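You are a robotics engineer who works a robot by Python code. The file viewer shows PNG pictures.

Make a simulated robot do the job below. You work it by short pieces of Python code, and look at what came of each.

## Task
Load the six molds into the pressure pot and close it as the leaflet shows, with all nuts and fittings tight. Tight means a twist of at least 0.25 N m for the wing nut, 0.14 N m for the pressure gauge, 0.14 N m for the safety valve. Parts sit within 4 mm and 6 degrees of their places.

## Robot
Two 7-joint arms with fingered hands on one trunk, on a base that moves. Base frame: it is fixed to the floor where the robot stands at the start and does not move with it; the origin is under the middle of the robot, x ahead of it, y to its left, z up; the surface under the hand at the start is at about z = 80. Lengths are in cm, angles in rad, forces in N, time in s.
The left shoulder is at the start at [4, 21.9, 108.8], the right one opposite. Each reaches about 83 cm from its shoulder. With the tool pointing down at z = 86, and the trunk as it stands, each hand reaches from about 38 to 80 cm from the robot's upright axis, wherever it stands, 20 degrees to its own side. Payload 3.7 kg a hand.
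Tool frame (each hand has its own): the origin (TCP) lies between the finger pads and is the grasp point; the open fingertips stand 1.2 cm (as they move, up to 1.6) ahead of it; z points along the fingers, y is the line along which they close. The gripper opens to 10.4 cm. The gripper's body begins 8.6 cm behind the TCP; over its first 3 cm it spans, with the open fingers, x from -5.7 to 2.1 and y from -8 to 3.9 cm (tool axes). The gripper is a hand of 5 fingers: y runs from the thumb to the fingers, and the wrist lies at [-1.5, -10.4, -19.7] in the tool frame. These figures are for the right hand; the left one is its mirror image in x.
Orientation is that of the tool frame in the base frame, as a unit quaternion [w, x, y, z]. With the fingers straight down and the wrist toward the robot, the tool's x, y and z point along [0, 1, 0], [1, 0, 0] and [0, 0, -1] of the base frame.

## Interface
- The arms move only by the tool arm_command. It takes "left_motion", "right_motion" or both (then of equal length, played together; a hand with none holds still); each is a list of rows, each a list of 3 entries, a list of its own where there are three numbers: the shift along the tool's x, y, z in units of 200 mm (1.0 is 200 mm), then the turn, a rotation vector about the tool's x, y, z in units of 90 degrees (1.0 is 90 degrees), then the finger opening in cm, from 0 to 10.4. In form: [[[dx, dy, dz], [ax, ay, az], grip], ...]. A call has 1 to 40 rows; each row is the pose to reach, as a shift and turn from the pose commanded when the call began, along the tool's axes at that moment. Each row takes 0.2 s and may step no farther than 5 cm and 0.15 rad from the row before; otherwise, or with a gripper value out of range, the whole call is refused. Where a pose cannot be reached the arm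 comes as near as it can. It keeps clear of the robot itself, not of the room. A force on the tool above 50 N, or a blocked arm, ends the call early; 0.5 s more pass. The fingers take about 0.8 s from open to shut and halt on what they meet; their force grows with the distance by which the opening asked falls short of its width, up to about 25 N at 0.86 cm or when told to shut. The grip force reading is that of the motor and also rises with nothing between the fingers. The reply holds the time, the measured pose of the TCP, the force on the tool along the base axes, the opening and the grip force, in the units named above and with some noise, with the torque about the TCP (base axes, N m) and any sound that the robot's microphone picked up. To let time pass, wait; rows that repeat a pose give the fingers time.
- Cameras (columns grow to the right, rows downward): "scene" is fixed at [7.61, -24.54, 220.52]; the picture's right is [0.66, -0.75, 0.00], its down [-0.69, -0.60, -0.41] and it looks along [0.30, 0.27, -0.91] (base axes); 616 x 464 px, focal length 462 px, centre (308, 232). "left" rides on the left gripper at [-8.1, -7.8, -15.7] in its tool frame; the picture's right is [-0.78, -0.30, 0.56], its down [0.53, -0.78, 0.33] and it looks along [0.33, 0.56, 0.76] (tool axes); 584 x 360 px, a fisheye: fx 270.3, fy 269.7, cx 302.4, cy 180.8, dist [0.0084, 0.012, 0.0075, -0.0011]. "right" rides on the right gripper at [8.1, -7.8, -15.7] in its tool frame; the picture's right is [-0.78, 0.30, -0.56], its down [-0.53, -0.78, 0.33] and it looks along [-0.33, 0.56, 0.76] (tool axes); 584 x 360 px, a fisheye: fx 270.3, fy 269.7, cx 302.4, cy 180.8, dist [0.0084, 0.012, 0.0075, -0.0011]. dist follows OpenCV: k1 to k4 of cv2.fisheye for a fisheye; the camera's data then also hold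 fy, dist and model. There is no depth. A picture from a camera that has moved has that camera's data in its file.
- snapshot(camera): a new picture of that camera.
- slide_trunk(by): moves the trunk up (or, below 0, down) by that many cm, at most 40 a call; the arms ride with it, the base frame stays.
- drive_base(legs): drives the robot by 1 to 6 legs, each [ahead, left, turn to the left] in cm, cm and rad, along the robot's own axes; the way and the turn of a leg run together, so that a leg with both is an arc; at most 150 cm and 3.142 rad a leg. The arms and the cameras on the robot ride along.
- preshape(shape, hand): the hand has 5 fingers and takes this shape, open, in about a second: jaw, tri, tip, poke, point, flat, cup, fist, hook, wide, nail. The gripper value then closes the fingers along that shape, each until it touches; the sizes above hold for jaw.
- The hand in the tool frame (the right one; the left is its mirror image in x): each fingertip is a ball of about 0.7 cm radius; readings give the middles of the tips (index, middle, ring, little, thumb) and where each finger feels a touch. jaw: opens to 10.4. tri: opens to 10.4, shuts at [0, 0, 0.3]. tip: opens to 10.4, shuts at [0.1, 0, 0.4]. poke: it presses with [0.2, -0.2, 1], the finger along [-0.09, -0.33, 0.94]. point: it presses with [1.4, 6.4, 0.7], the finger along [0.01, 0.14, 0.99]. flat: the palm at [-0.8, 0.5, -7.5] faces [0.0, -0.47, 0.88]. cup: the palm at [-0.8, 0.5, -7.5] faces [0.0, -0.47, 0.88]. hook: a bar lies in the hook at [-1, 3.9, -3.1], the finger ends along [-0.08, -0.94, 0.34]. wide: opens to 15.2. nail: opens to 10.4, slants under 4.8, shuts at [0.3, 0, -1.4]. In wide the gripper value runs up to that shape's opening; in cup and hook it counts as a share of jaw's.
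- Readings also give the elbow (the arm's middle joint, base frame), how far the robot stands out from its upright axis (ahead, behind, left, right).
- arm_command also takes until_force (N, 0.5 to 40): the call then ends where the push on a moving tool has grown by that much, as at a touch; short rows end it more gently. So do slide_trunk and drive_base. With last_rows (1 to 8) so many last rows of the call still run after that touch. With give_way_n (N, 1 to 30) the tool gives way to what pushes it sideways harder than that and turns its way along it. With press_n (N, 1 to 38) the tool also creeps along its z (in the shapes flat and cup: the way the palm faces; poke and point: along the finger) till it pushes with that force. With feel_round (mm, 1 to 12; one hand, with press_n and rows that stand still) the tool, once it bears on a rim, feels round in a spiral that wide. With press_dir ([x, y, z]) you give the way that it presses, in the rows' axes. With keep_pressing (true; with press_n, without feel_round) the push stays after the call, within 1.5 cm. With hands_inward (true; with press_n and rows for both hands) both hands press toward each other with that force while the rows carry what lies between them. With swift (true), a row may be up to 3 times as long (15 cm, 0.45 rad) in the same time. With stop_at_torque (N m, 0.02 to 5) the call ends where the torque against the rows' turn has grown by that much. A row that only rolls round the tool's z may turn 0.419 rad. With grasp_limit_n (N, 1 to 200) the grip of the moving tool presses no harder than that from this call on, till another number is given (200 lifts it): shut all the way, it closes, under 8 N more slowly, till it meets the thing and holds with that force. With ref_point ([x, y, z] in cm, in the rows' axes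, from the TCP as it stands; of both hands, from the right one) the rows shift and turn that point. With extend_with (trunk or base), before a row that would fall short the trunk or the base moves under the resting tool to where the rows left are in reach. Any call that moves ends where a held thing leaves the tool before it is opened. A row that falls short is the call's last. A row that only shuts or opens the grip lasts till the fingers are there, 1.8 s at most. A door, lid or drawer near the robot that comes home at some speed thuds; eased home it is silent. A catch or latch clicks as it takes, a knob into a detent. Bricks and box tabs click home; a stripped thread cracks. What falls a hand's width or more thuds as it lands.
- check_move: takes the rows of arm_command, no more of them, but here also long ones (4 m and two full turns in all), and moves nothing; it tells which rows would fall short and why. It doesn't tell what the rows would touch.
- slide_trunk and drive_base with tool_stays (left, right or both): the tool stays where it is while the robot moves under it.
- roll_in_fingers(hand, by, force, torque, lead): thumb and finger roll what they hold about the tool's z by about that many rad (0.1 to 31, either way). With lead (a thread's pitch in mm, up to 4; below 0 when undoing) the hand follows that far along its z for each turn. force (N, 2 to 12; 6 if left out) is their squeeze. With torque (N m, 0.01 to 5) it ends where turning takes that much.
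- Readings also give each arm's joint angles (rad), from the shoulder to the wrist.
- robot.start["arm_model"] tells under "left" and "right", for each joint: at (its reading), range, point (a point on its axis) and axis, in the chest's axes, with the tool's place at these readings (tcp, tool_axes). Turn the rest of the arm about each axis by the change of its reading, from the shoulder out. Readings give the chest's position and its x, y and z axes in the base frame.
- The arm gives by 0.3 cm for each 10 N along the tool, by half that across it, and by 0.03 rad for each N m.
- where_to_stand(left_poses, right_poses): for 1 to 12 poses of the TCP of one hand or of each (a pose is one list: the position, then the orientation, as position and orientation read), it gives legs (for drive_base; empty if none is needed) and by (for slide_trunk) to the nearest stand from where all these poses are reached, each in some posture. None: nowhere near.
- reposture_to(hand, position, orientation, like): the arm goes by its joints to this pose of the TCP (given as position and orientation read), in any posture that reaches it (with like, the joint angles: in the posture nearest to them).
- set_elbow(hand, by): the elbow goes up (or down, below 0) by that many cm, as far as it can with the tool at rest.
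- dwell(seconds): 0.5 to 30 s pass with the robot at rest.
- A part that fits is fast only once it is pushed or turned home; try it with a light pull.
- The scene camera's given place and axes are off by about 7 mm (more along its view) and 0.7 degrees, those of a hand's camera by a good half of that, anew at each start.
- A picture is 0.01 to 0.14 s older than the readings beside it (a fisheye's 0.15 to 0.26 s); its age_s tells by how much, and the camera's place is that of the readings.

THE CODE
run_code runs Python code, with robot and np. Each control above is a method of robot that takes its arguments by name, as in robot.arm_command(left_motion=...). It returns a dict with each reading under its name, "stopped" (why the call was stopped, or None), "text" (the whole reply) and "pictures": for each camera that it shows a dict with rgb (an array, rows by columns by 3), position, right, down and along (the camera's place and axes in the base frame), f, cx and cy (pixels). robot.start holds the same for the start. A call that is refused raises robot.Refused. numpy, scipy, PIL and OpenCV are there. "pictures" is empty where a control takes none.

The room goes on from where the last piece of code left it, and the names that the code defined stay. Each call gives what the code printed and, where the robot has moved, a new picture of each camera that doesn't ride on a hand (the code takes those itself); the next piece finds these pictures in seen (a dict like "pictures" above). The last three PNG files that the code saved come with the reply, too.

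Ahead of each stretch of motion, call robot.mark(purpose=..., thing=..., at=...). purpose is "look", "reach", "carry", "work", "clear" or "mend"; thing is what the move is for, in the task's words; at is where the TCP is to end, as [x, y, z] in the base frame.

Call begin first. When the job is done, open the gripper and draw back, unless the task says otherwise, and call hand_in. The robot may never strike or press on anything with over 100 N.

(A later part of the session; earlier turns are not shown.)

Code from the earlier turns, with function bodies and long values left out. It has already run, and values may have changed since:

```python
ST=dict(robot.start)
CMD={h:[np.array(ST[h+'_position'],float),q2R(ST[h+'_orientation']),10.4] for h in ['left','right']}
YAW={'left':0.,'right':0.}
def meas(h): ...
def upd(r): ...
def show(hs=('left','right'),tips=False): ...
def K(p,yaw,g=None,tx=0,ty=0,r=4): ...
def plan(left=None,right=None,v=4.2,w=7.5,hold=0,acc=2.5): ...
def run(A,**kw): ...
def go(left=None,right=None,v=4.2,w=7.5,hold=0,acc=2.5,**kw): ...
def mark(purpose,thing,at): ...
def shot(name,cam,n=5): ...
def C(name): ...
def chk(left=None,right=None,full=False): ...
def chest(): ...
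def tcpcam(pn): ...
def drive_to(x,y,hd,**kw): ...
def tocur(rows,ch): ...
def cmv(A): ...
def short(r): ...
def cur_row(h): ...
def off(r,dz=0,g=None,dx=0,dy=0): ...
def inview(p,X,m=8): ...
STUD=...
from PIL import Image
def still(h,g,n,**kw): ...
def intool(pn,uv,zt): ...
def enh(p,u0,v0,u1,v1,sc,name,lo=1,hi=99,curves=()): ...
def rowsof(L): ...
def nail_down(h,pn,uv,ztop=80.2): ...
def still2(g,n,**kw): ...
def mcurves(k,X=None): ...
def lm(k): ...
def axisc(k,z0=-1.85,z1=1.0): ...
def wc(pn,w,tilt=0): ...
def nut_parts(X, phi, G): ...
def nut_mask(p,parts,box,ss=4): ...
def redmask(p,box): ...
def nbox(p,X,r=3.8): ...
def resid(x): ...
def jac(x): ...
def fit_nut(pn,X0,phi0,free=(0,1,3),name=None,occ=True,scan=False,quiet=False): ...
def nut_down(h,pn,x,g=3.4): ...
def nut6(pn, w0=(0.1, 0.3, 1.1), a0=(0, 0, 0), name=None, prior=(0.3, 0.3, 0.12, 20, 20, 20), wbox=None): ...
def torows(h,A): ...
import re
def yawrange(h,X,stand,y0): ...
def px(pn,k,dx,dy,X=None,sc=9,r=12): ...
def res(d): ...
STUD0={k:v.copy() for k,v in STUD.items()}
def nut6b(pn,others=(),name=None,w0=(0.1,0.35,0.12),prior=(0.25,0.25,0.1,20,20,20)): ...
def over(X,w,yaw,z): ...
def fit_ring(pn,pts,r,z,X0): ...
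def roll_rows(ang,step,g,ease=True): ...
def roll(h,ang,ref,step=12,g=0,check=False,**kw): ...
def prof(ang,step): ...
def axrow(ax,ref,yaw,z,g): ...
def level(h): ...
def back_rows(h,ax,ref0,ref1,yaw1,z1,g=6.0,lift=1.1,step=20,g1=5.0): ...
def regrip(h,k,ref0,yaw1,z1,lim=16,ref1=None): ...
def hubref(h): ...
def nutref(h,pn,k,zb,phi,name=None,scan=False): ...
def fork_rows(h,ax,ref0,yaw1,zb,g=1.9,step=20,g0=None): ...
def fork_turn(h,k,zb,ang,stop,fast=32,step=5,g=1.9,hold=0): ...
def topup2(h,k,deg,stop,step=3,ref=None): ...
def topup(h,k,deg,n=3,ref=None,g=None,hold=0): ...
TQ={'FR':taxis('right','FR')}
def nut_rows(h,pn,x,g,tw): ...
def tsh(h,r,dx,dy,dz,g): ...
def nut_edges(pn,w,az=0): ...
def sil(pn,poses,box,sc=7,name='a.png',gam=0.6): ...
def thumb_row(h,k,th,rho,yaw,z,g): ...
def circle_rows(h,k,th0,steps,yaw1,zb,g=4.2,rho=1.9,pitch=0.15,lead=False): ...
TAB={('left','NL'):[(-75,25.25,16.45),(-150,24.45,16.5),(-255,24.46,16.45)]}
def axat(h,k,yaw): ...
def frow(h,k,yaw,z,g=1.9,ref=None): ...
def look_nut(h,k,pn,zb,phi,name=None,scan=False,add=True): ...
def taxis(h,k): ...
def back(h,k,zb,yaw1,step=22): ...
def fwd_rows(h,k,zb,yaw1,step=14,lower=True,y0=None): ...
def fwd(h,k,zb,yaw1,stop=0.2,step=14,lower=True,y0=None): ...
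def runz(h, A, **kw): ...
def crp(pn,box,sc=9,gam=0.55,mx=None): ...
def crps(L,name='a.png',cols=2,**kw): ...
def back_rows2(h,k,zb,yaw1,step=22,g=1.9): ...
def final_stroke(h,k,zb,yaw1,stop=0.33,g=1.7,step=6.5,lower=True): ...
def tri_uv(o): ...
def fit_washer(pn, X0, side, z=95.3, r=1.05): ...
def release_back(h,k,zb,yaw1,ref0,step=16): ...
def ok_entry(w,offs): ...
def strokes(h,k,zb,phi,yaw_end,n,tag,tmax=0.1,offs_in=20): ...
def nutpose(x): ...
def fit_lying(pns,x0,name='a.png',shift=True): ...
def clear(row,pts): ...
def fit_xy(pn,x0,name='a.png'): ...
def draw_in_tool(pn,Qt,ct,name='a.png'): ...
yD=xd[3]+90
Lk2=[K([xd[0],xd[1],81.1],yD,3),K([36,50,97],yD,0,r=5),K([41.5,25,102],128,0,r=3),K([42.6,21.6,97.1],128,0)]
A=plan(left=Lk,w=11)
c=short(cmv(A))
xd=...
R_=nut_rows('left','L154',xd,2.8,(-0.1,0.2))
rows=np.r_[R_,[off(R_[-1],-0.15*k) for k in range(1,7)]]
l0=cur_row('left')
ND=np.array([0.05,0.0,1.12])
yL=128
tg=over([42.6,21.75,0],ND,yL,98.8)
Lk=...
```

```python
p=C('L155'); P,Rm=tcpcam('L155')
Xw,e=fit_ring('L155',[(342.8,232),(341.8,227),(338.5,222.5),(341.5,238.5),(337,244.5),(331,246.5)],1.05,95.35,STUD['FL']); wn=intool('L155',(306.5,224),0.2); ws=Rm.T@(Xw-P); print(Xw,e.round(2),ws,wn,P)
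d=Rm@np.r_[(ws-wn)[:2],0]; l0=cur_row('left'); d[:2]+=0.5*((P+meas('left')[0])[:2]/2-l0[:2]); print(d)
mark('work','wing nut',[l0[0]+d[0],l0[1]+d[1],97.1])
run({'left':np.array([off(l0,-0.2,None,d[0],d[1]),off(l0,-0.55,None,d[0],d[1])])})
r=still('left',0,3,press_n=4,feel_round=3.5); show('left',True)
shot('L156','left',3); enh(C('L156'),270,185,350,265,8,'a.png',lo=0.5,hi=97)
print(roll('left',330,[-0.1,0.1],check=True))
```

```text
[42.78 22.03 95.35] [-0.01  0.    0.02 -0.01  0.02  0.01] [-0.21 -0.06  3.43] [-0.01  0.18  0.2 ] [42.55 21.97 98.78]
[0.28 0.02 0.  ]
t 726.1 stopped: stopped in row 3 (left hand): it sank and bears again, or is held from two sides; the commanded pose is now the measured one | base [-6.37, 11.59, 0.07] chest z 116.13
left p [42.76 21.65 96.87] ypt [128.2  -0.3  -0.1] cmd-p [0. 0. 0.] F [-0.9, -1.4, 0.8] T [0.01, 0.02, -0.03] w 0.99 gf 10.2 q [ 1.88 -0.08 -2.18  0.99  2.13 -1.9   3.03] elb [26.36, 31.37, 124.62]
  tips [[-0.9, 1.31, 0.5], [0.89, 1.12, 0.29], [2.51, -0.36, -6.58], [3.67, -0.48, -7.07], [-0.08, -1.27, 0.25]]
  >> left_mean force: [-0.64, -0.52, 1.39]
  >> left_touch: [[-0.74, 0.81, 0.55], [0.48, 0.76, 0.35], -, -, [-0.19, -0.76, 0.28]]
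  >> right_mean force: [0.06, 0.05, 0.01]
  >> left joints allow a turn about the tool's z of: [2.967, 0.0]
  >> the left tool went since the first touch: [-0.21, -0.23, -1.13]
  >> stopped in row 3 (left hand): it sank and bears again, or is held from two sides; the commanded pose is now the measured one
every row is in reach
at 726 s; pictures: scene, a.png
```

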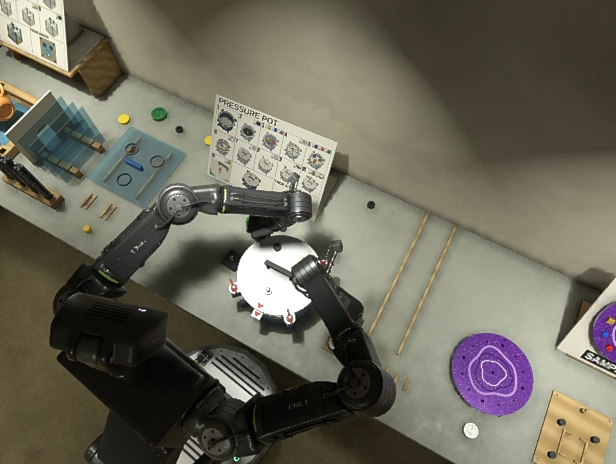

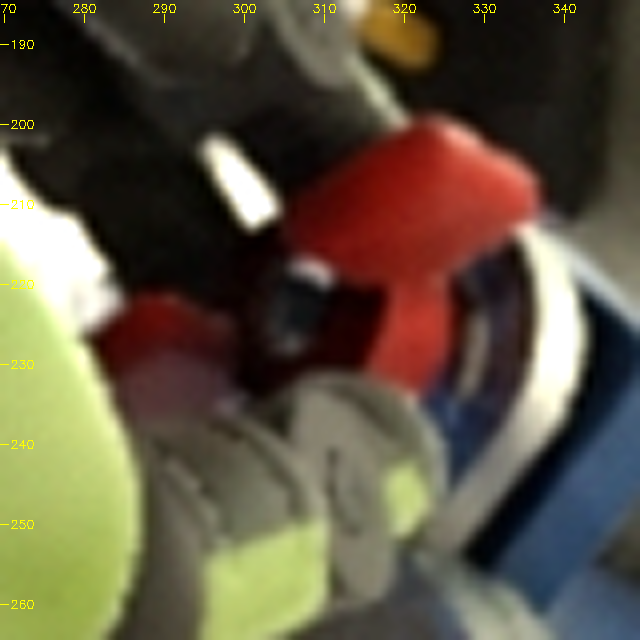

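```python
refD=[-0.12,0.08]
P,Rm=meas('left'); a=P+Rm@np.r_[refD,0]; TAB[('left','FL')]=[(128,a[0],a[1])]
r=roll('left',330,refD,step=13,press_n=3,stop_at_torque=0.2); show('left',True)
w,phi,offs=look_nut('left','FL','L157',95.8,YAW['left']+90,'a.png'); print(TAB[('left','FL')])
```

```text
t 732.2 stopped: None | base [-6.37, 11.59, 0.07] chest z 116.13
left p [42.98 21.77 96.87] ypt [-201.8    0.1   -0.3] cmd-p [0. 0. 0.] F [-0.2, 0.4, 1.6] T [0.02, 0.04, 0.07] w 0.84 gf 10.9 q [ 1.74 -0.03 -1.99  0.78  2.18 -2.02 -2.83] elb [27.57, 32.87, 120.47]
  tips [[-0.87, 1.18, 0.48], [0.98, 1.04, 0.4], [2.51, -0.36, -6.58], [3.67, -0.48, -7.07], [0.0, -1.19, 0.27]]
  >> left_touch: [[-0.68, 0.92, 0.56], [0.63, 0.76, 0.35], -, -, [-0.02, -0.7, 0.35]]
  >> left joints allow a turn about the tool's z of: [0.175, -2.618]
L157 yaw -202 nut in tool [-0.09  0.4   0.96] axis(cmd) [42.64 22.  ] axis(pic) [42.52 22.01] table [42.8  21.79] phi 76.8 offset 8.4
[(128, np.float64(42.80489186099886), np.float64(21.787055631058347)), (np.float64(-201.64441728044005), np.float64(42.64063973617373), np.float64(22.002392392013277))]
at 732 s; pictures: scene, a.png
```

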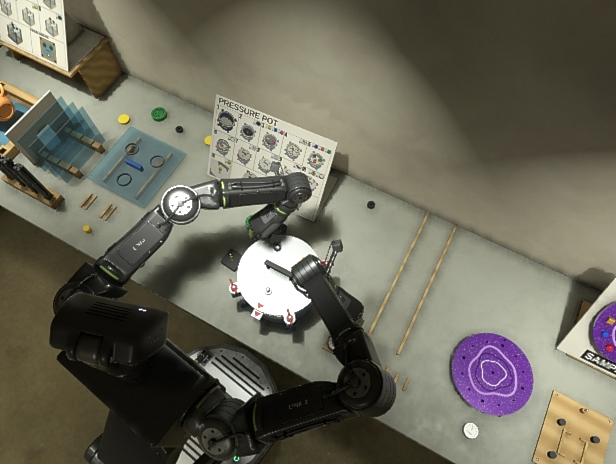

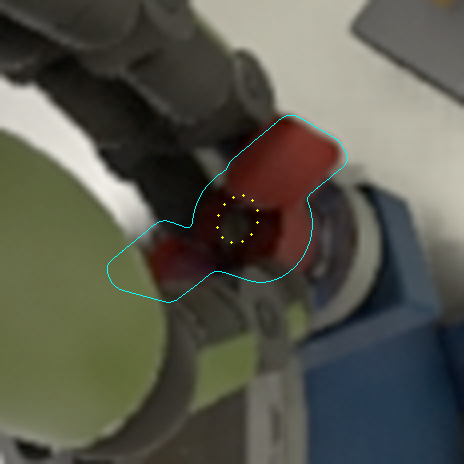

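```python
mark('work','wing nut',frow('left','FL',-200,97.8)[:3])
release_back('left','FL',95.8,-33,[-0.1,0.25])
w,phi,offs=look_nut('left','FL','L158',95.8,77,'a.png')
if ok_entry(w,offs):
    r=fwd('left','FL',95.8,-200); w,phi,offs=look_nut('left','FL','L159',95.75,YAW['left']+135,'b.png')
    if not r['stopped'] and taxis('left','FL')<0.09: zb,phi,ok=strokes('left','FL',95.72,phi,-200,4,'L160',tmax=0.09)
```

```text
[]
L158 yaw -33 nut in tool [-0.16  0.06  3.93] axis(cmd) [42.98 22.02] axis(pic) [42.82 21.94] table [42.78 21.82] phi 84.8 offset 27.8
left FL to yaw -200.2 torque 0.057 F [2.7, 2.0, -0.6] stopped False tips [[-0.8, 1.6, 0.4], [0.8, 1.6, 0.4], [-0.1, -1.8, 0.3]] ['left_touch: [-, -, -, -, [0.33, -1.27, 0.4]]']
L159 yaw -200 nut in tool [-0.61 -0.28  1.75] axis(cmd) [42.91 22.07] axis(pic) [42.83 22.03] table [42.64 22.  ] phi 107.2 offset 37.4
L160_0a yaw -3 nut in tool [-0.52 -0.08  4.02] axis(cmd) [42.91 21.95] axis(pic) [42.69 21.87] table [42.98 22.02] phi 112.4 offset 25.1
left FL to yaw -200.0 torque 0.04 F [2.9, 1.3, -1.3] stopped False tips [[-0.8, 1.6, 0.4], [0.9, 1.7, 0.5], [-0.1, -1.7, 0.3]] ['left_touch: [-, -, -, -, [0.32, -1.33, 0.22]]']
L160_0b yaw -200 nut in tool [-0.5  -0.15  1.83] axis(cmd) [42.89 22.03] axis(pic) [42.86 21.96] table [42.78 22.03] phi 115.0 offset 44.7
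L160_1a yaw 5 nut in tool [-0.45  0.02  3.84] axis(cmd) [42.96 21.96] axis(pic) [42.81 21.89] table [42.93 21.97] phi 117.5 offset 22.6
left FL to yaw -200.1 torque 0.04 F [2.9, 1.2, 0.0] stopped False tips [[-0.7, 1.6, 0.4], [0.9, 1.7, 0.5], [-0.2, -1.7, 0.3]] ['left_touch: [-, -, -, -, [0.44, -1.35, 0.33]]']
L160_1b yaw -200 nut in tool [-0.48 -0.12  1.84] axis(cmd) [42.88 22.01] axis(pic) [42.65 21.94] table [42.81 22.03] phi 114.3 offset 44.4
L160_2a yaw 4 nut in tool [-0.45 -0.09  3.92] axis(cmd) [42.87 21.95] axis(pic) [42.64 21.83] table [42.94 21.96] phi 118.7 offset 24.3
left FL to yaw -200.0 torque 0.013 F [0.7, 0.0, 0.6] stopped False tips [[-0.9, 1.6, 0.4], [0.9, 1.7, 0.5], [-0.0, -1.7, 0.3]] []
L160_2b yaw -200 nut in tool [-0.43 -0.02  1.9 ] axis(cmd) [42.79 22.01] axis(pic) [42.63 22.13] table [42.83 22.03] phi 117.5 offset 47.3
L160_3a yaw 7 nut in tool [-0.45 -0.1   3.87] axis(cmd) [42.84 21.94] axis(pic) [42.48 21.97] table [42.92 21.96] phi 124.1 offset 26.6
left FL to yaw -63.7 torque 0.073 F [-1.3, 0.2, -0.3] stopped True tips [[-0.9, 1.6, 0.4], [0.9, 1.7, 0.5], [-0.0, -1.8, 0.3]] ['left_touch: [[-1.34, 1.57, 1.08], -, -, -, -]']
L160_3b yaw -64 nut in tool [-0.37  0.22  1.88] axis(cmd) [42.85 21.77] axis(pic) [42.85 21.81] table [42.96 22.  ] phi 78.8 offset 52.4
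turned about 542
at 771 s; pictures: scene, a.png, b.png
```

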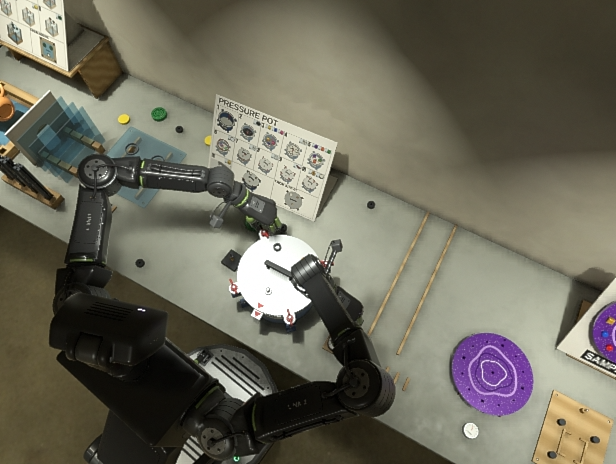

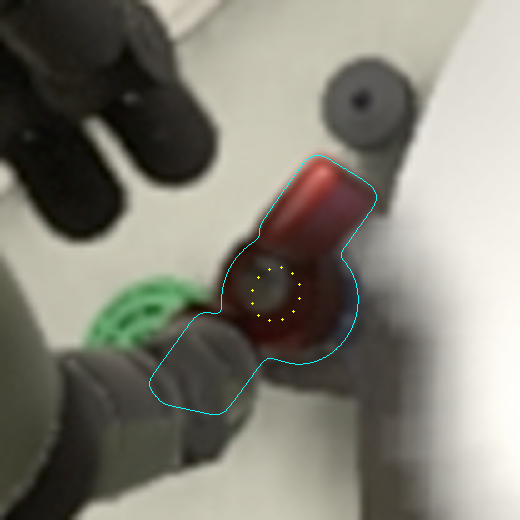

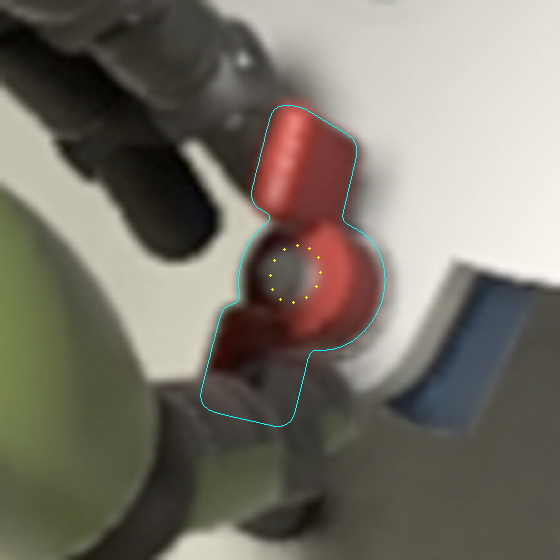

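```python
TAB[('left','FL')]=[t for t in TAB[('left','FL')]]
def step_turn(h,k,zb,deg,g,n=4,lim=None):
    y0=YAW[h]; rows=np.array([frow(h,k,y0-deg*(i+1)/n,zb+1.95,g) for i in range(n)])
    r=runz(h,rows,**({} if lim is None else dict(grasp_limit_n=lim)))
    print(h,k,'yaw',round(YAW[h],1),'torque',taxis(h,k),'F',ST[h+'_contact_force'],'w',ST[h+'_grip_width'],'gf',ST[h+'_gripper_force'],'tips',np.round(ST[h+'_fingertips'],1)[[0,1,4]].tolist(),[l for l in r['text'].split('\n') if l.startswith(h+'_touch') or 'heard' in l or 'short' in l or 'stopped' in l]); return taxis(h,k)
mark('work','wing nut',frow('left','FL',-120,97.35)[:3])
for i in range(3):
    t=step_turn('left','FL',95.38,20,1.3,lim=20)
    w,phi,offs=look_nut('left','FL',f'L161_{i}',95.38,YAW['left']+135,'b.png',add=False)
    if t>0.32 or offs>62: break
```

```text
left FL yaw -83.7 torque 0.205 F [-1.7, -1.1, 8.1] w 1.12 gf 5.0 tips [[-0.7, 0.9, 0.3], [0.9, 0.8, 0.0], [-0.7, -0.5, -0.0]] ['left_touch: [-, -, -, -, [-0.64, -0.5, 0.86]]']
L161_0 yaw -84 nut in tool [-0.5   0.06  2.27] axis(cmd) [42.85 21.72] axis(pic) [42.75 21.75] table [42.88 21.83] phi 48.5 offset 42.1
left FL yaw -103.7 torque 0.103 F [1.1, 2.7, 6.2] w 1.25 gf 0.0 tips [[-0.8, 1.3, 0.4], [0.8, 1.3, 0.4], [-0.3, -1.6, 0.3]] []
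L161_1 yaw -104 nut in tool [-0.62  0.21  2.1 ] axis(cmd) [42.64 21.6 ] axis(pic) [42.7  21.66] table [42.87 21.81] phi 34.7 offset 48.3
left FL yaw -123.7 torque 0.179 F [3.7, -0.3, 8.0] w 1.29 gf 0.7 tips [[-0.8, 1.3, 0.4], [0.8, 1.3, 0.4], [-0.5, -1.5, 0.3]] []
L161_2 yaw -124 nut in tool [-0.61  0.31  2.15] axis(cmd) [42.52 21.71] axis(pic) [42.67 21.62] table [42.84 21.91] phi 21.6 offset 55.3
at 777 s; pictures: scene, b.png
```

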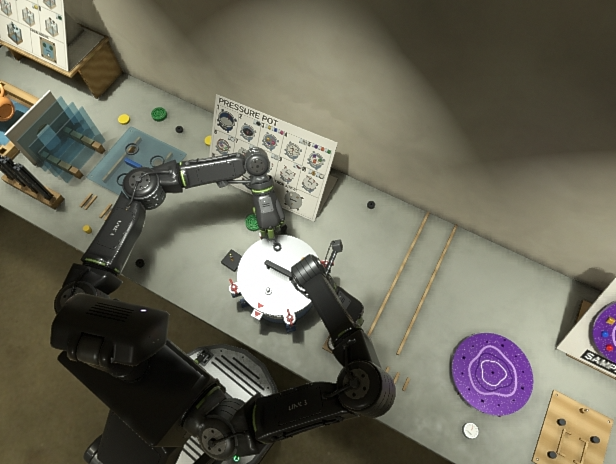

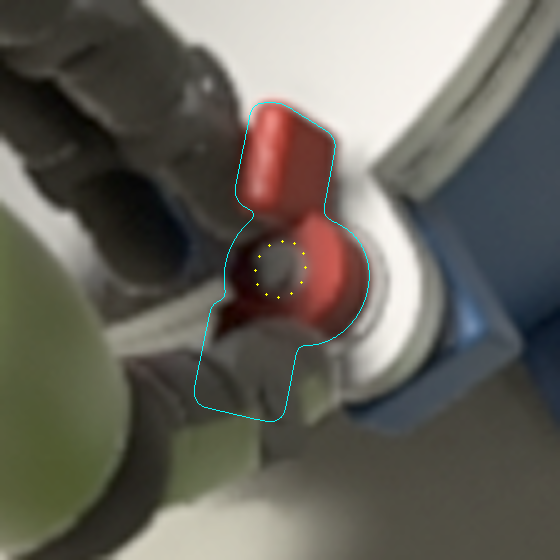

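```python
mark('clear','wing nut',[30,46,104])
y0=YAW['left']; rows=[frow('left','FL',y0+8,97.6,2.0),frow('left','FL',y0+22,98.4,2.4),frow('left','FL',y0+34,100.2,2.6)]
runz('left',np.array(rows),swift=True); shot('L162','left',3)
Lk=[K([39,28,104],-60,4,r=5),K([27,48,103],0,4)]
A=plan(left=Lk,w=11); c=short(cmv(A)); print(c)
if 'every' in c: run(A,swift=True); show()
x=fit_nut('L162',[42.7,21.8,95.38],21,name='a.png')
def yawrange(h,X,stand,y0):
    o='left' if h=='right' else 'right'; park=cur_row(o); res=[]
    for s in(1,-1):
        ys=[y0+s*15*k for k in range(0,17)]
        rows=[[X[0],X[1],X[2]+5,y0]]+[[X[0],X[1],X[2],y] for y in ys]
        A=tocur(rowsof(rows),stand); pre=cur_row(h).copy(); pre[2]=max(pre[2],103); mid=(pre+A[0])/2; A=np.r_[[pre,mid],A]; A[:,6]=0
        t=cmv({h:A})['text']
        L=[l for l in t.split('\n') if 'fall short' in l and l.startswith(h)]
        if not L: res.append((ys[-1],'')); continue
        line=L[0]; rr=[int(x) for x in re.findall(r'\d+',line.split('(')[0])]
        k=rr[0]-4; res.append((ys[k-1] if k>0 else None,line[line.index(':',line.index('(')):][2:30]))
    return res
for stand in[(-6.4,11.6,116,4),(-5,24,116,0),(-6,22,116,5),(-3,26,116,0),(-7,20,120,12),(-4,28,120,-5)]:
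    print(stand)
    for k in('FL','NL','FR','NR'): print('  ',k,yawrange('right',STUD[k]+[0,0,0.4],stand,-60))
```

```text
every row is in reach
t 782.0 stopped: None | base [-6.37, 11.59, 0.07] chest z 115.83
left p [ 27.44  47.96 103.11] ypt [-0.3 -0.2  0.2] cmd-p [-0.44  0.04 -0.11] F [1.2, -0.1, 0.8] T [-0.01, 0.01, 0.02] w 3.99 gf 0.0 q [ 2.15  1.66 -1.83  2.36  1.38 -1.31  0.65] elb [-6.73, 64.8, 114.8]
right p [ 38.18 -11.95 102.09] ypt [-80.4  -0.2  -0.5] cmd-p [-0.18 -0.05 -0.09] F [-0.2, -0.5, -0.2] T [-0.02, 0.0, -0.02] w 1.81 gf 0.0 q [ 2.22  0.66 -2.18  1.98 -1.5   1.78 -0.56] elb [22.35, -26.6, 130.82]
  >> left joints allow a turn about the tool's z of: [3.665, -2.269]
L162 nut [43.02 21.87 95.38 22.84] cost 17.9
(-6.4, 11.6, 116, 4)
   FL [(60, 'joint 7 at its end (1 is at '), (-75, 'joint 2, 6 at its end (1 is ')]
   NL [(90, 'joint 7 at its end (1 is at '), (-300, '')]
   FR [(45, 'joint 7 at its end (1 is at '), (-300, '')]
   NR [(-30, 'joint 4 at its end (1 is at '), (-285, 'joint 3, 7 at its end (1 is ')]
(-5, 24, 116, 0)
   FL [(60, 'joint 7 at its end (1 is at '), (-300, '')]
   NL [(-30, 'joint 4 at its end (1 is at '), (-285, 'joint 3, 7 at its end (1 is ')]
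   FR [(30, 'joint 7 at its end (1 is at '), (-300, '')]
   NR [(-60, 'joint 4 at its end (1 is at '), (-300, '')]
(-6, 22, 116, 5)
   FL [(60, 'joint 7 at its end (1 is at '), (-300, '')]
   NL [(-15, 'joint 4 at its end (1 is at '), (-270, 'joint 3, 7 at its end (1 is ')]
   FR [(30, 'joint 7 at its end (1 is at '), (-300, '')]
   NR [(-60, 'joint 4 at its end (1 is at '), (-300, '')]
(-3, 26, 116, 0)
   FL [(60, 'joint 7 at its end (1 is at '), (-300, '')]
   NL [(-45, 'joint 4 at its end (1 is at '), (-270, 'joint 3, 4, 7 at its end (1 ')]
   FR [(30, 'joint 7 at its end (1 is at '), (-300, '')]
   NR [(None, 'joint 4 at its end (1 is at '), (None, 'joint 4 at its end (1 is at ')]
(-7, 20, 120, 12)
   FL [(60, 'joint 7 at its end (1 is at '), (-285, 'joint 3, 7 at its end (1 is ')]
   NL [(-15, 'joint 4 at its end (1 is at '), (-270, 'joint 3, 7 at its end (1 is ')]
   FR [(45, 'joint 7 at its end (1 is at '), (-300, '')]
   NR [(None, 'joint 4 at its end (1 is at '), (None, 'joint 4 at its end (1 is at ')]
(-4, 28, 120, -5)
   FL [(60, 'joint 7 at its end (1 is at '), (-300, '')]
   NL [(-30, 'joint 4 at its end (1 is at '), (-285, 'joint 3, 7 at its end (1 is ')]
   FR [(30, 'joint 7 at its end (1 is at '), (-300, '')]
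   NR [(-45, 'joint 4 at its end (1 is at '), (-300, '')]
at 782 s; pictures: scene, a.png
```

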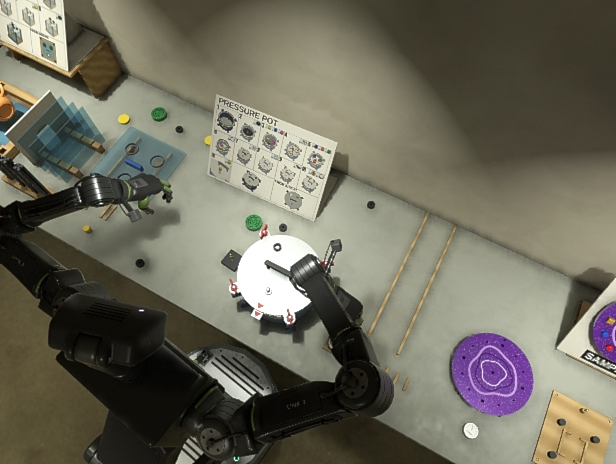

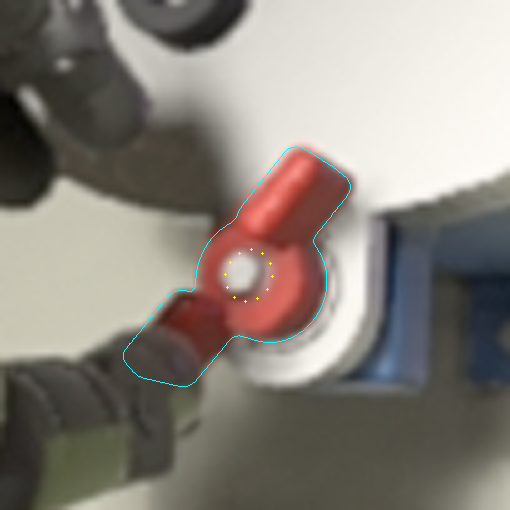

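```python
mark('reach','wing nut',[43,21.8,99.5])
drive_to(-5.5,23.5,0); show()
shot('R163','right',3); shot('L163','left',3)
PH={'FL':22.5,'NR':58.6,'NL':73.5,'FR':121}
AXN={}
for k in PH:
    try:
        X=np.r_[STUD0[k][:2],95.38]
        for n in('R163','L163'):
            if inview(C(n),X,25): x=fit_nut(n,X,PH[k],quiet=True); print(k,n,x.round(2))
    except Exception as e: print(k,e)
Image.fromarray(np.vstack([C('L163')['rgb'],C('R163')['rgb']])).resize((876,1080),Image.BICUBIC).save('a.png')
```

```text
t 783.8 stopped: None | base [-5.29, 22.23, 0.003] chest z 115.82
left p [ 30.75  57.13 103.06] ypt [-4.2 -0.2  0. ] cmd-p [0. 0. 0.] F [-0.1, -0.5, 0.7] T [0.0, -0.01, 0.03] w 3.99 gf 0.0 q [ 2.15  1.66 -1.83  2.36  1.38 -1.31  0.65] elb [-2.25, 76.45, 114.82]
right p [ 37.27  -3.31 102.16] ypt [-84.4  -0.2  -0.5] cmd-p [0. 0. 0.] F [0.0, 0.2, 0.3] T [-0.01, 0.0, 0.02] w 1.81 gf 0.1 q [ 2.22  0.66 -2.18  1.98 -1.5   1.79 -0.56] elb [20.52, -16.99, 130.78]
NR R163 [28.36 -0.85 95.38 56.19]
FR R163 [ 47.39   2.03  95.38 122.63]
at 784 s; pictures: scene, a.png
```

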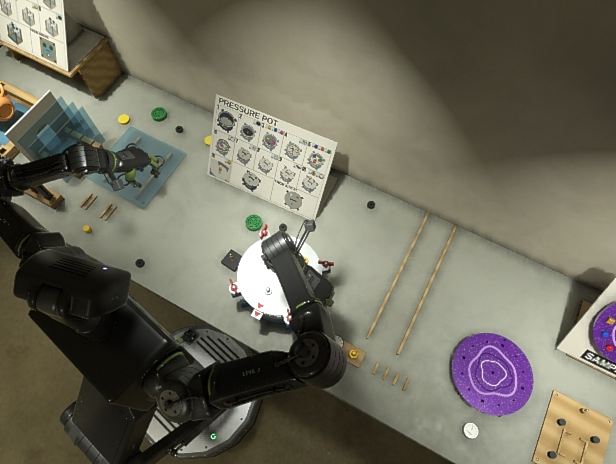

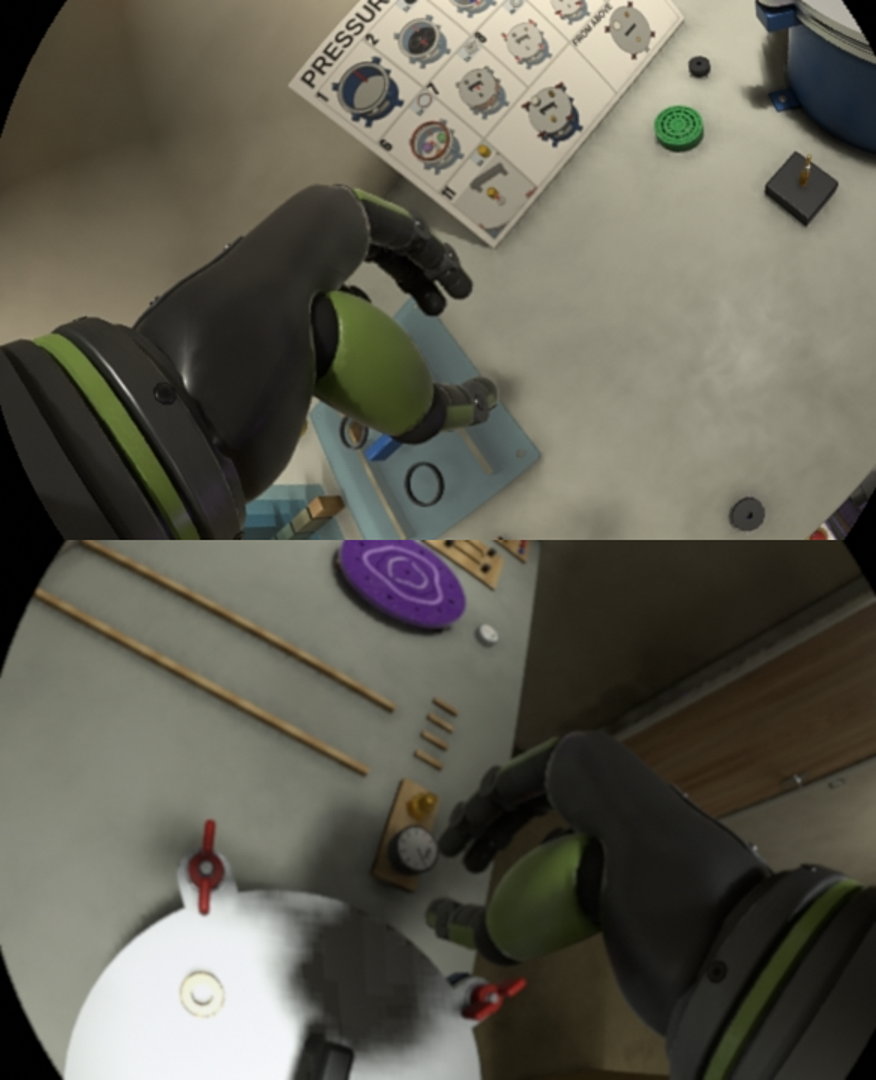

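```python
st=chest(); print(st)
for k in('FL','NL','FR','NR'): print('  ',k,yawrange('right',STUD0[k]+[0,0,0.4],st,-60))
TAB[('right','NR')]=[(-60,28.9,-1.0),(-270,29.1,-0.95)]
e=frow('right','NR',-60,99.5,1.8)
Rk=[K([e[0]+0.5,e[1],101.3],-62,1.8,r=2),K(e[:3],-60,1.8)]
c=chk(right=Rk); print(c)
if c.startswith('ok'):
    mark('reach','wing nut',e[:3]); go(right=Rk,hold=2); show('right')
    w,phi,offs=look_nut('right','NR','R164',95.38,57,'a.png')
```

```text
(-5.23, 22.86, 115.82, np.float64(0.17188733853924698))
   FL [(60, 'joint 7 at its end (1 is at '), (-300, '')]
   NL [(-15, 'joint 4 at its end (1 is at '), (-285, 'joint 3, 7 at its end (1 is ')]
   FR [(30, 'joint 7 at its end (1 is at '), (-300, '')]
   NR [(-60, 'joint 4 at its end (1 is at '), (-300, '')]
ok 6
t 785.4 stopped: None | base [-5.29, 22.22, 0.003] chest z 115.91
right p [29.25 -0.96 99.47] ypt [-60.2   0.    0.4] cmd-p [0.05 0.16 0.03] F [-0.7, 0.1, -0.2] T [-0.02, 0.01, -0.02] w 1.75 gf 0.0 q [ 2.26  0.75 -2.17  2.44 -1.66  1.7  -0.56] elb [18.22, -19.55, 130.61]
  >> left_mean force: [-0.15, 0.38, 0.08]
  >> right_mean force: [-0.18, -0.14, -0.11]
  >> right joints allow a turn about the tool's z of: [4.189, -0.175]
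R164 yaw -60 nut in tool [-0.7  -0.22  4.02] axis(cmd) [28.6  -0.94] axis(pic) [28.55 -0.92] table [28.9 -1. ] phi 54.5 offset 24.8
at 785 s; pictures: scene, a.png
```

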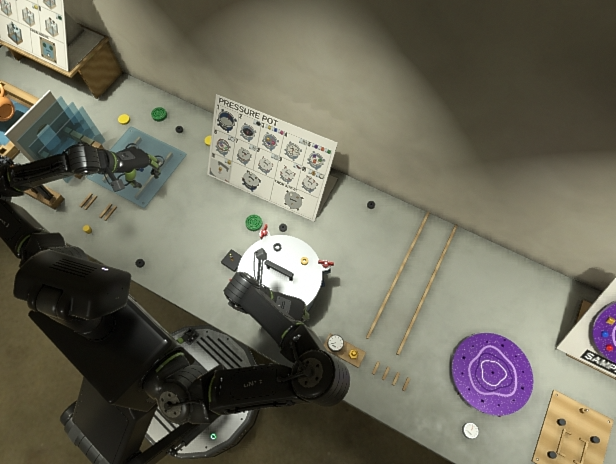

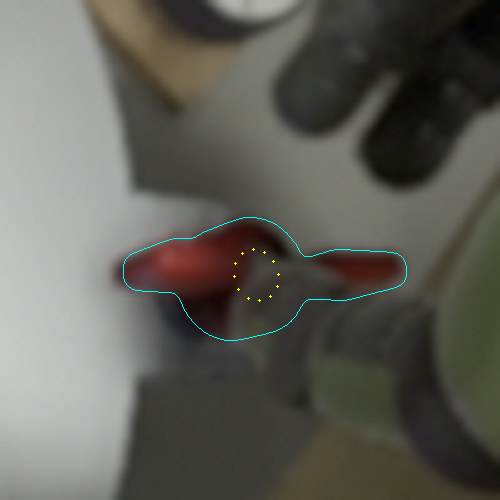

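```python
TAB[('right','NR')]=[(-60,28.62,-0.94),(-270,28.85,-0.88)]
mark('work','wing nut',frow('right','NR',-200,97.35)[:3])
r=final_stroke('right','NR',95.42,-296,stop=0.35,g=1.8,step=6.3)
w,phi,offs=look_nut('right','NR','R165',95.35,YAW['right']+140,'b.png',add=False); show('right')
```

```text
right NR from -60 to yaw -204.3 torque 0.319 F [1.4, -1.8, -2.4] stopped stopped in row 26 (right hand): the torque grew by the amount asked; the commanded pose is now the measured one tips [[0.9, 1.6, 0.4], [-0.7, 1.8, 0.4], [-0.9, -2.2, 0.4]] ['right_touch: [-, [-1.01, 1.87, 0.84], -, -, [-0.54, -2.16, 0.1]]']
R165 yaw -204 nut in tool [-0.93 -0.04  1.64] axis(cmd) [29.04 -0.92] axis(pic) [28.91 -0.79] table [28.85 -0.88] phi 134.1 offset 68.6
t 792.4 stopped: stopped in row 26 (right hand): the torque grew by the amount asked; the commanded pose is now the measured one | base [-5.29, 22.23, 0.003] chest z 115.93
right p [28.63 -1.74 97.09] ypt [-204.3   -0.3    0.5] cmd-p [0. 0. 0.] F [1.4, -1.8, -2.4] T [0.07, 0.01, 0.31] w 1.83 gf 0.0 q [ 2.06  0.92 -2.19  1.83 -0.74  1.55  1.13] elb [17.7, -23.26, 124.46]
  >> right_touch: [-, [-1.01, 1.87, 0.84], -, -, [-0.54, -2.16, 0.1]]
  >> right joints allow a turn about the tool's z of: [1.745, -2.618]
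  >> stopped in row 26 (right hand): the torque grew by the amount asked; the commanded pose is now the measured one
at 793 s; pictures: scene, b.png
```

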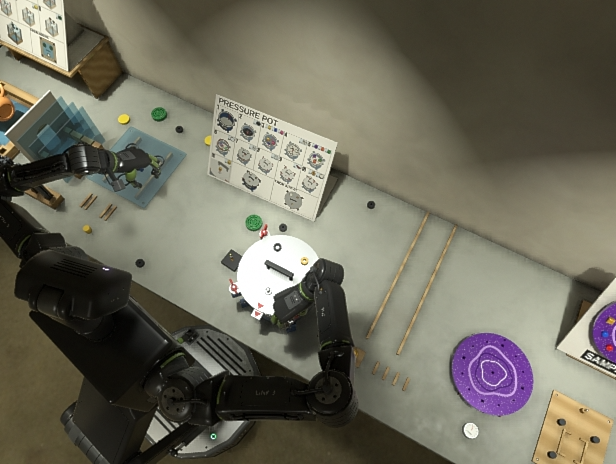

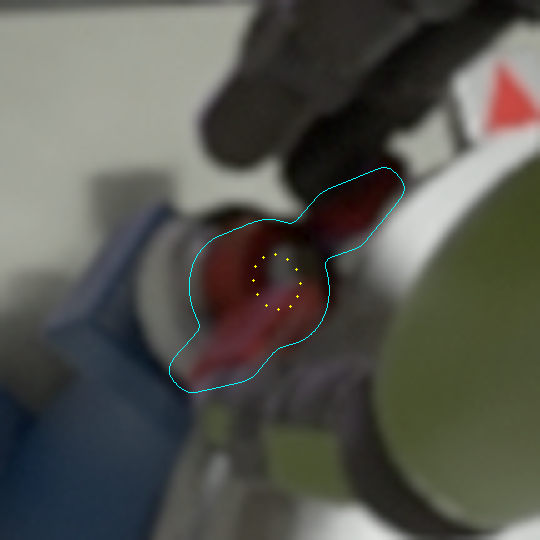

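```python
TQ['NR']=0.35
def to_nut(h,k0,k1,yaw1,via=(),g=1.8,w=12):
    y0=YAW[h]; mark('clear','wing nut',frow(h,k0,y0+45,99.8)[:3])
    rows=[frow(h,k0,y0+12,97.4,2.0),frow(h,k0,y0+30,97.7,2.2),frow(h,k0,y0+42,99.0,2.2)]
    runz(h,np.array(rows),swift=True)
    e=frow(h,k1,yaw1,99.5,g); c0=cur_row(h); ya=c0[3]+(yaw1-c0[3])*0.15
    Ks=[K([c0[0],c0[1],102.6],ya,g,r=3)]+list(via)+[K([e[0],e[1],102.6],yaw1,g,r=3),K(e[:3],yaw1,g)]
    A=plan(**{h:Ks},w=w,hold=2); c=short(cmv(A)); print(len(A[h]),c)
    if 'every' not in c: return False
    mark('reach','wing nut',e[:3]); run(A,swift=True); return True
TAB[('right','FL')]=[(-90,42.75,21.95)]
if to_nut('right','NR','FL',-88):
    show('right'); w,phi,offs=look_nut('right','FL','R166',95.38,22,'a.png')
```

```text
13 every row is in reach
t 796.9 stopped: None | base [-5.29, 22.22, 0.003] chest z 115.7
right p [43.44 21.77 99.75] ypt [-88.6   0.1   0.2] cmd-p [-0.24  0.17 -0.25] F [0.3, -0.9, -0.2] T [0.01, -0.01, -0.02] w 1.64 gf 0.1 q [ 1.86 -0.09 -1.88  1.17 -1.44  1.98 -0.44] elb [29.0, 5.89, 124.38]
  >> left_mean force: [0.02, -0.32, 0.03]
  >> right_mean force: [-0.09, 0.18, 0.25]
  >> right joints allow a turn about the tool's z of: [3.665, -2.618]
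R166 yaw -89 nut in tool [-0.72  0.02  4.24] axis(cmd) [42.5  21.92] axis(pic) [42.92 21.92] table [42.75 21.95] phi 25.0 offset 23.7
at 797 s; pictures: scene, a.png
```

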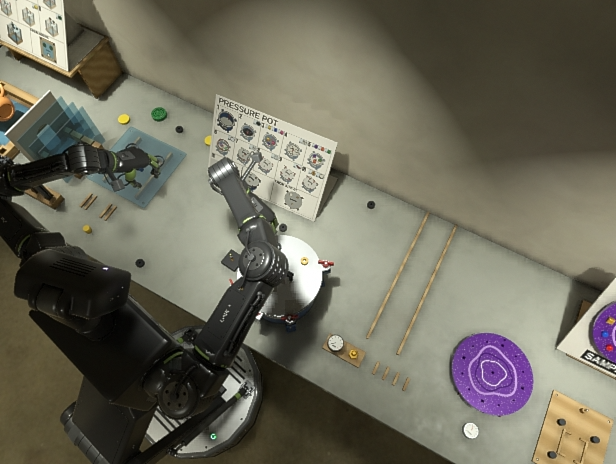

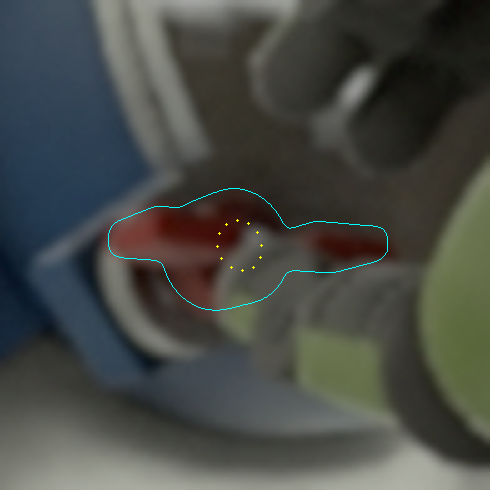

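```python
TAB[('right','FL')]=[(-90,42.58,21.92)]
c=short(cmv({'right':np.array([frow('right','FL',y,97.4) for y in np.arange(-88,-296,-6.3)])})); print(c)
mark('work','wing nut',frow('right','FL',-200,97.35)[:3])
if 'every' in c:
    r=final_stroke('right','FL',95.36,-296,stop=0.35,g=1.8,step=6.3)
    w,phi,offs=look_nut('right','FL','R167',95.35,YAW['right']+145,'b.png',add=False); show('right')
```

```text
every row is in reach
right FL from -88 to yaw -140.4 torque 0.289 F [3.0, -0.9, 0.9] stopped stopped in row 11 (right hand): the torque grew by the amount asked; the commanded pose is now the measured one tips [[0.9, 1.1, 0.3], [-0.7, 1.7, 0.3], [-0.8, -1.6, 0.1]] ['right_touch: [-, [-1.06, 1.64, 0.79], -, -, [-0.64, -1.54, -0.03]]']
R167 yaw -140 nut in tool [-0.84  0.03  2.13] axis(cmd) [42.75 21.94] axis(pic) [42.64 21.85] table [42.58 21.92] phi 26.2 offset 76.6
t 799.9 stopped: stopped in row 11 (right hand): the torque grew by the amount asked; the commanded pose is now the measured one | base [-5.29, 22.22, 0.003] chest z 115.63
right p [43.3  21.33 97.56] ypt [-140.4   -0.1    0.3] cmd-p [0. 0. 0.] F [3.0, -0.9, 0.9] T [0.17, 0.15, 0.28] w 1.81 gf 5.7 q [ 1.82 -0.22 -2.15  0.71 -0.86  2.02  0.12] elb [28.65, 9.55, 122.02]
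  >> right_touch: [-, [-1.06, 1.64, 0.79], -, -, [-0.64, -1.54, -0.03]]
  >> right joints allow a turn about the tool's z of: [2.793, -3.491]
  >> stopped in row 11 (right hand): the torque grew by the amount asked; the commanded pose is now the measured one
at 800 s; pictures: scene, b.png
```

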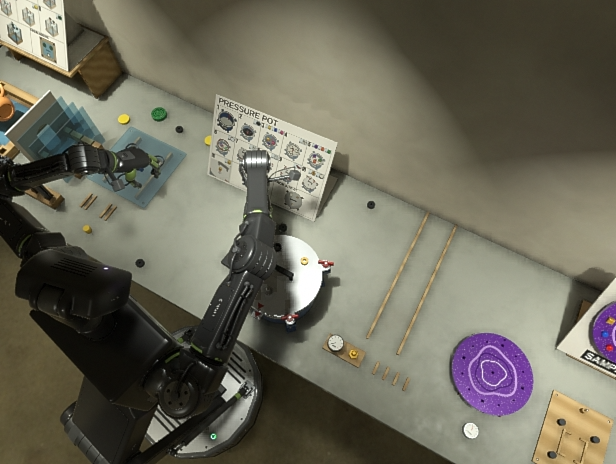

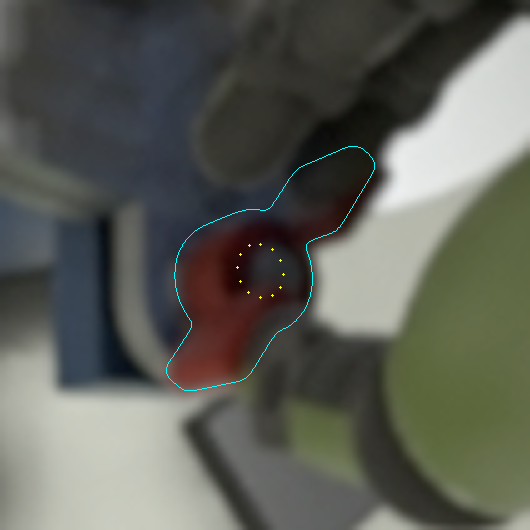

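```python
TQ['FL']=0.35
TAB[('right','NL')]=[(-40,24.8,16.6)]
if to_nut('right','FL','NL',-37):
    show('right'); w,phi,offs=look_nut('right','NL','R168',95.38,72,'a.png')
    print(short(cmv({'right':np.array([frow('right','NL',y,97.4) for y in np.arange(-37,-280,-6.3)])})))
```

```text
11 every row is in reach
t 804.2 stopped: None | base [-5.29, 22.22, 0.003] chest z 115.69
right p [24.58 17.32 99.55] ypt [-37.5  -0.1   0.1] cmd-p [ 0.51 -0.38 -0.05] F [-0.9, 0.7, 0.1] T [-0.02, -0.01, -0.02] w 1.7 gf 0.0 q [ 2.14  0.15 -1.82  2.35 -1.5   1.68 -0.39] elb [25.68, -2.19, 132.26]
  >> left_mean force: [-0.81, -0.14, 0.0]
  >> right_mean force: [-0.03, 0.06, 0.01]
  >> right joints allow a turn about the tool's z of: [4.189, -0.349]
R168 yaw -38 nut in tool [-0.54  0.76  4.09] axis(cmd) [25.37 16.06] axis(pic) [25.01 16.43] table [24.8 16.6] phi 68.6 offset 16.3
every row is in reach
at 804 s; pictures: scene, a.png
```

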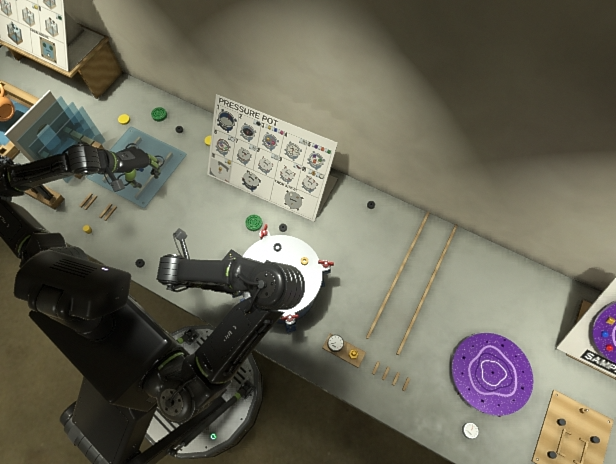

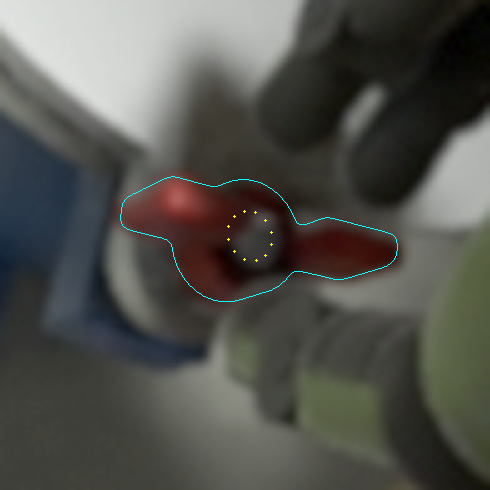

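```python
TAB[('right','NL')]=[(-40,25.1,16.35)]
runz('right',np.array([frow('right','NL',-38,99.2,1.8),frow('right','NL',-39,98.9,1.8),frow('right','NL',-39,98.9,1.8)])); 
w,phi,offs=look_nut('right','NL','R169',95.38,69,'a.png'); TAB[('right','NL')]=TAB[('right','NL')][-1:]+[(-40,25.05,16.4),(-200,25.0,16.5)]
if ok_entry(w,offs):
    mark('work','wing nut',frow('right','NL',-150,97.35)[:3])
    r=final_stroke('right','NL',95.38,-278,stop=0.35,g=1.8,step=6.3)
    w,phi,offs=look_nut('right','NL','R170',95.35,YAW['right']+150,'b.png',add=False); show('right')
```

```text
R169 yaw -40 nut in tool [-0.44  0.26  3.44] axis(cmd) [25.32 16.17] axis(pic) [24.98 16.58] table [25.1  16.35] phi 70.3 offset 19.9
right NL from -39 to yaw -278.7 torque 0.019 F [1.5, -2.4, 1.4] stopped None tips [[0.9, 1.6, 0.3], [-0.9, 1.7, 0.4], [-0.1, -1.9, 0.2]] []
R170 yaw -279 nut in tool [-0.74 -0.31  1.85] axis(cmd) [25.24 16.17] axis(pic) [24.95 16.43] table [25.  16.5] phi 37.3 offset 46.0
t 813.3 stopped: None | base [-5.29, 22.22, 0.003] chest z 115.84
right p [24.32 16.86 97.28] ypt [-278.7    0.1    0.1] cmd-p [ 0.24 -0.27  0.05] F [1.5, -2.4, 1.4] T [0.0, 0.06, 0.01] w 1.93 gf 0.0 q [ 2.49  0.52 -2.56  2.4  -0.83  0.16  2.7 ] elb [17.34, -13.78, 137.11]
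  >> right joints allow a turn about the tool's z of: [0.0, -4.538]
at 814 s; pictures: scene, a.png, b.png
```

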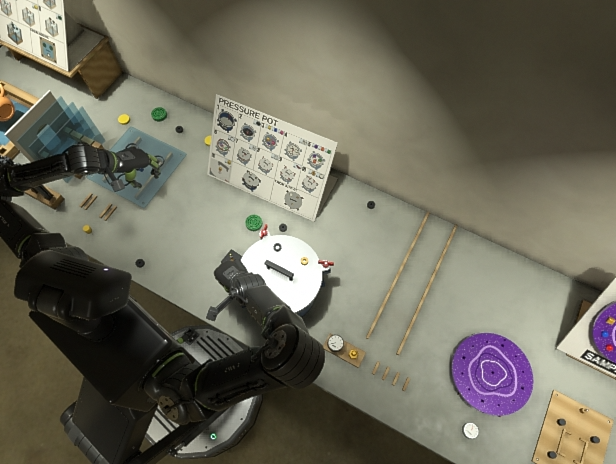

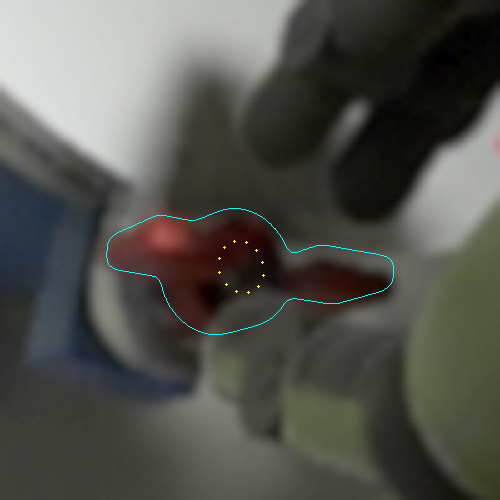

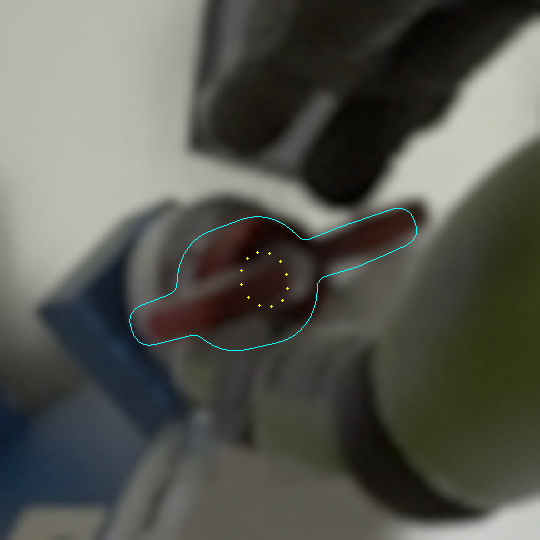

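```python
TAB[('right','NL')]+=[(-278,25.2,16.25)]
def final_cycle(h,k,zb,phi,yaw_end,tag,stop=0.35,step=8.0):
    y1=phi-20-90; y1=yaw_end+((y1-yaw_end-120)%180)+120
    r=runz(h,back_rows2(h,k,zb,y1,16,g=1.8),swift=True); s_=[l for l in r['text'].split('\n') if 'short' in l]
    if s_: print(s_)
    w,ph0,offs=look_nut(h,k,tag+'a',zb,phi,'a.png')
    if not ok_entry(w,offs): print('entry off'); return None,ph0
    r=final_stroke(h,k,zb,yaw_end,stop=stop,g=1.8,step=step)
    w,ph1,offs=look_nut(h,k,tag+'b',zb,YAW[h]+145,'b.png',add=False); return r,ph1
mark('work','wing nut',frow('right','NL',-200,97.3)[:3])
r,phi=final_cycle('right','NL',95.33,37.3,-276,'R171')
```

```text
R171a yaw -73 nut in tool [-0.79  0.07  4.04] axis(cmd) [24.9  16.11] axis(pic) [24.72 16.3 ] table [25.18 16.29] phi 38.8 offset 22.0
right NL from -73 to yaw -161.7 torque 0.143 F [-4.1, 0.4, 1.0] stopped stopped in row 14 (right hand): the torque grew by the amount asked; the commanded pose is now the measured one tips [[0.9, 1.7, 0.4], [-0.7, 2.2, 0.5], [-0.6, -2.0, 0.3]] ['right_touch: [-, [-0.67, 2.0, 0.51], -, -, [-0.21, -1.98, 0.17]]']
R171b yaw -162 nut in tool [-0.44 -0.41  2.15] axis(cmd) [24.97 16.71] axis(pic) [24.94 16.99] table [25.   16.49] phi 176.7 offset 68.7
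at 822 s; pictures: scene, a.png, b.png
```

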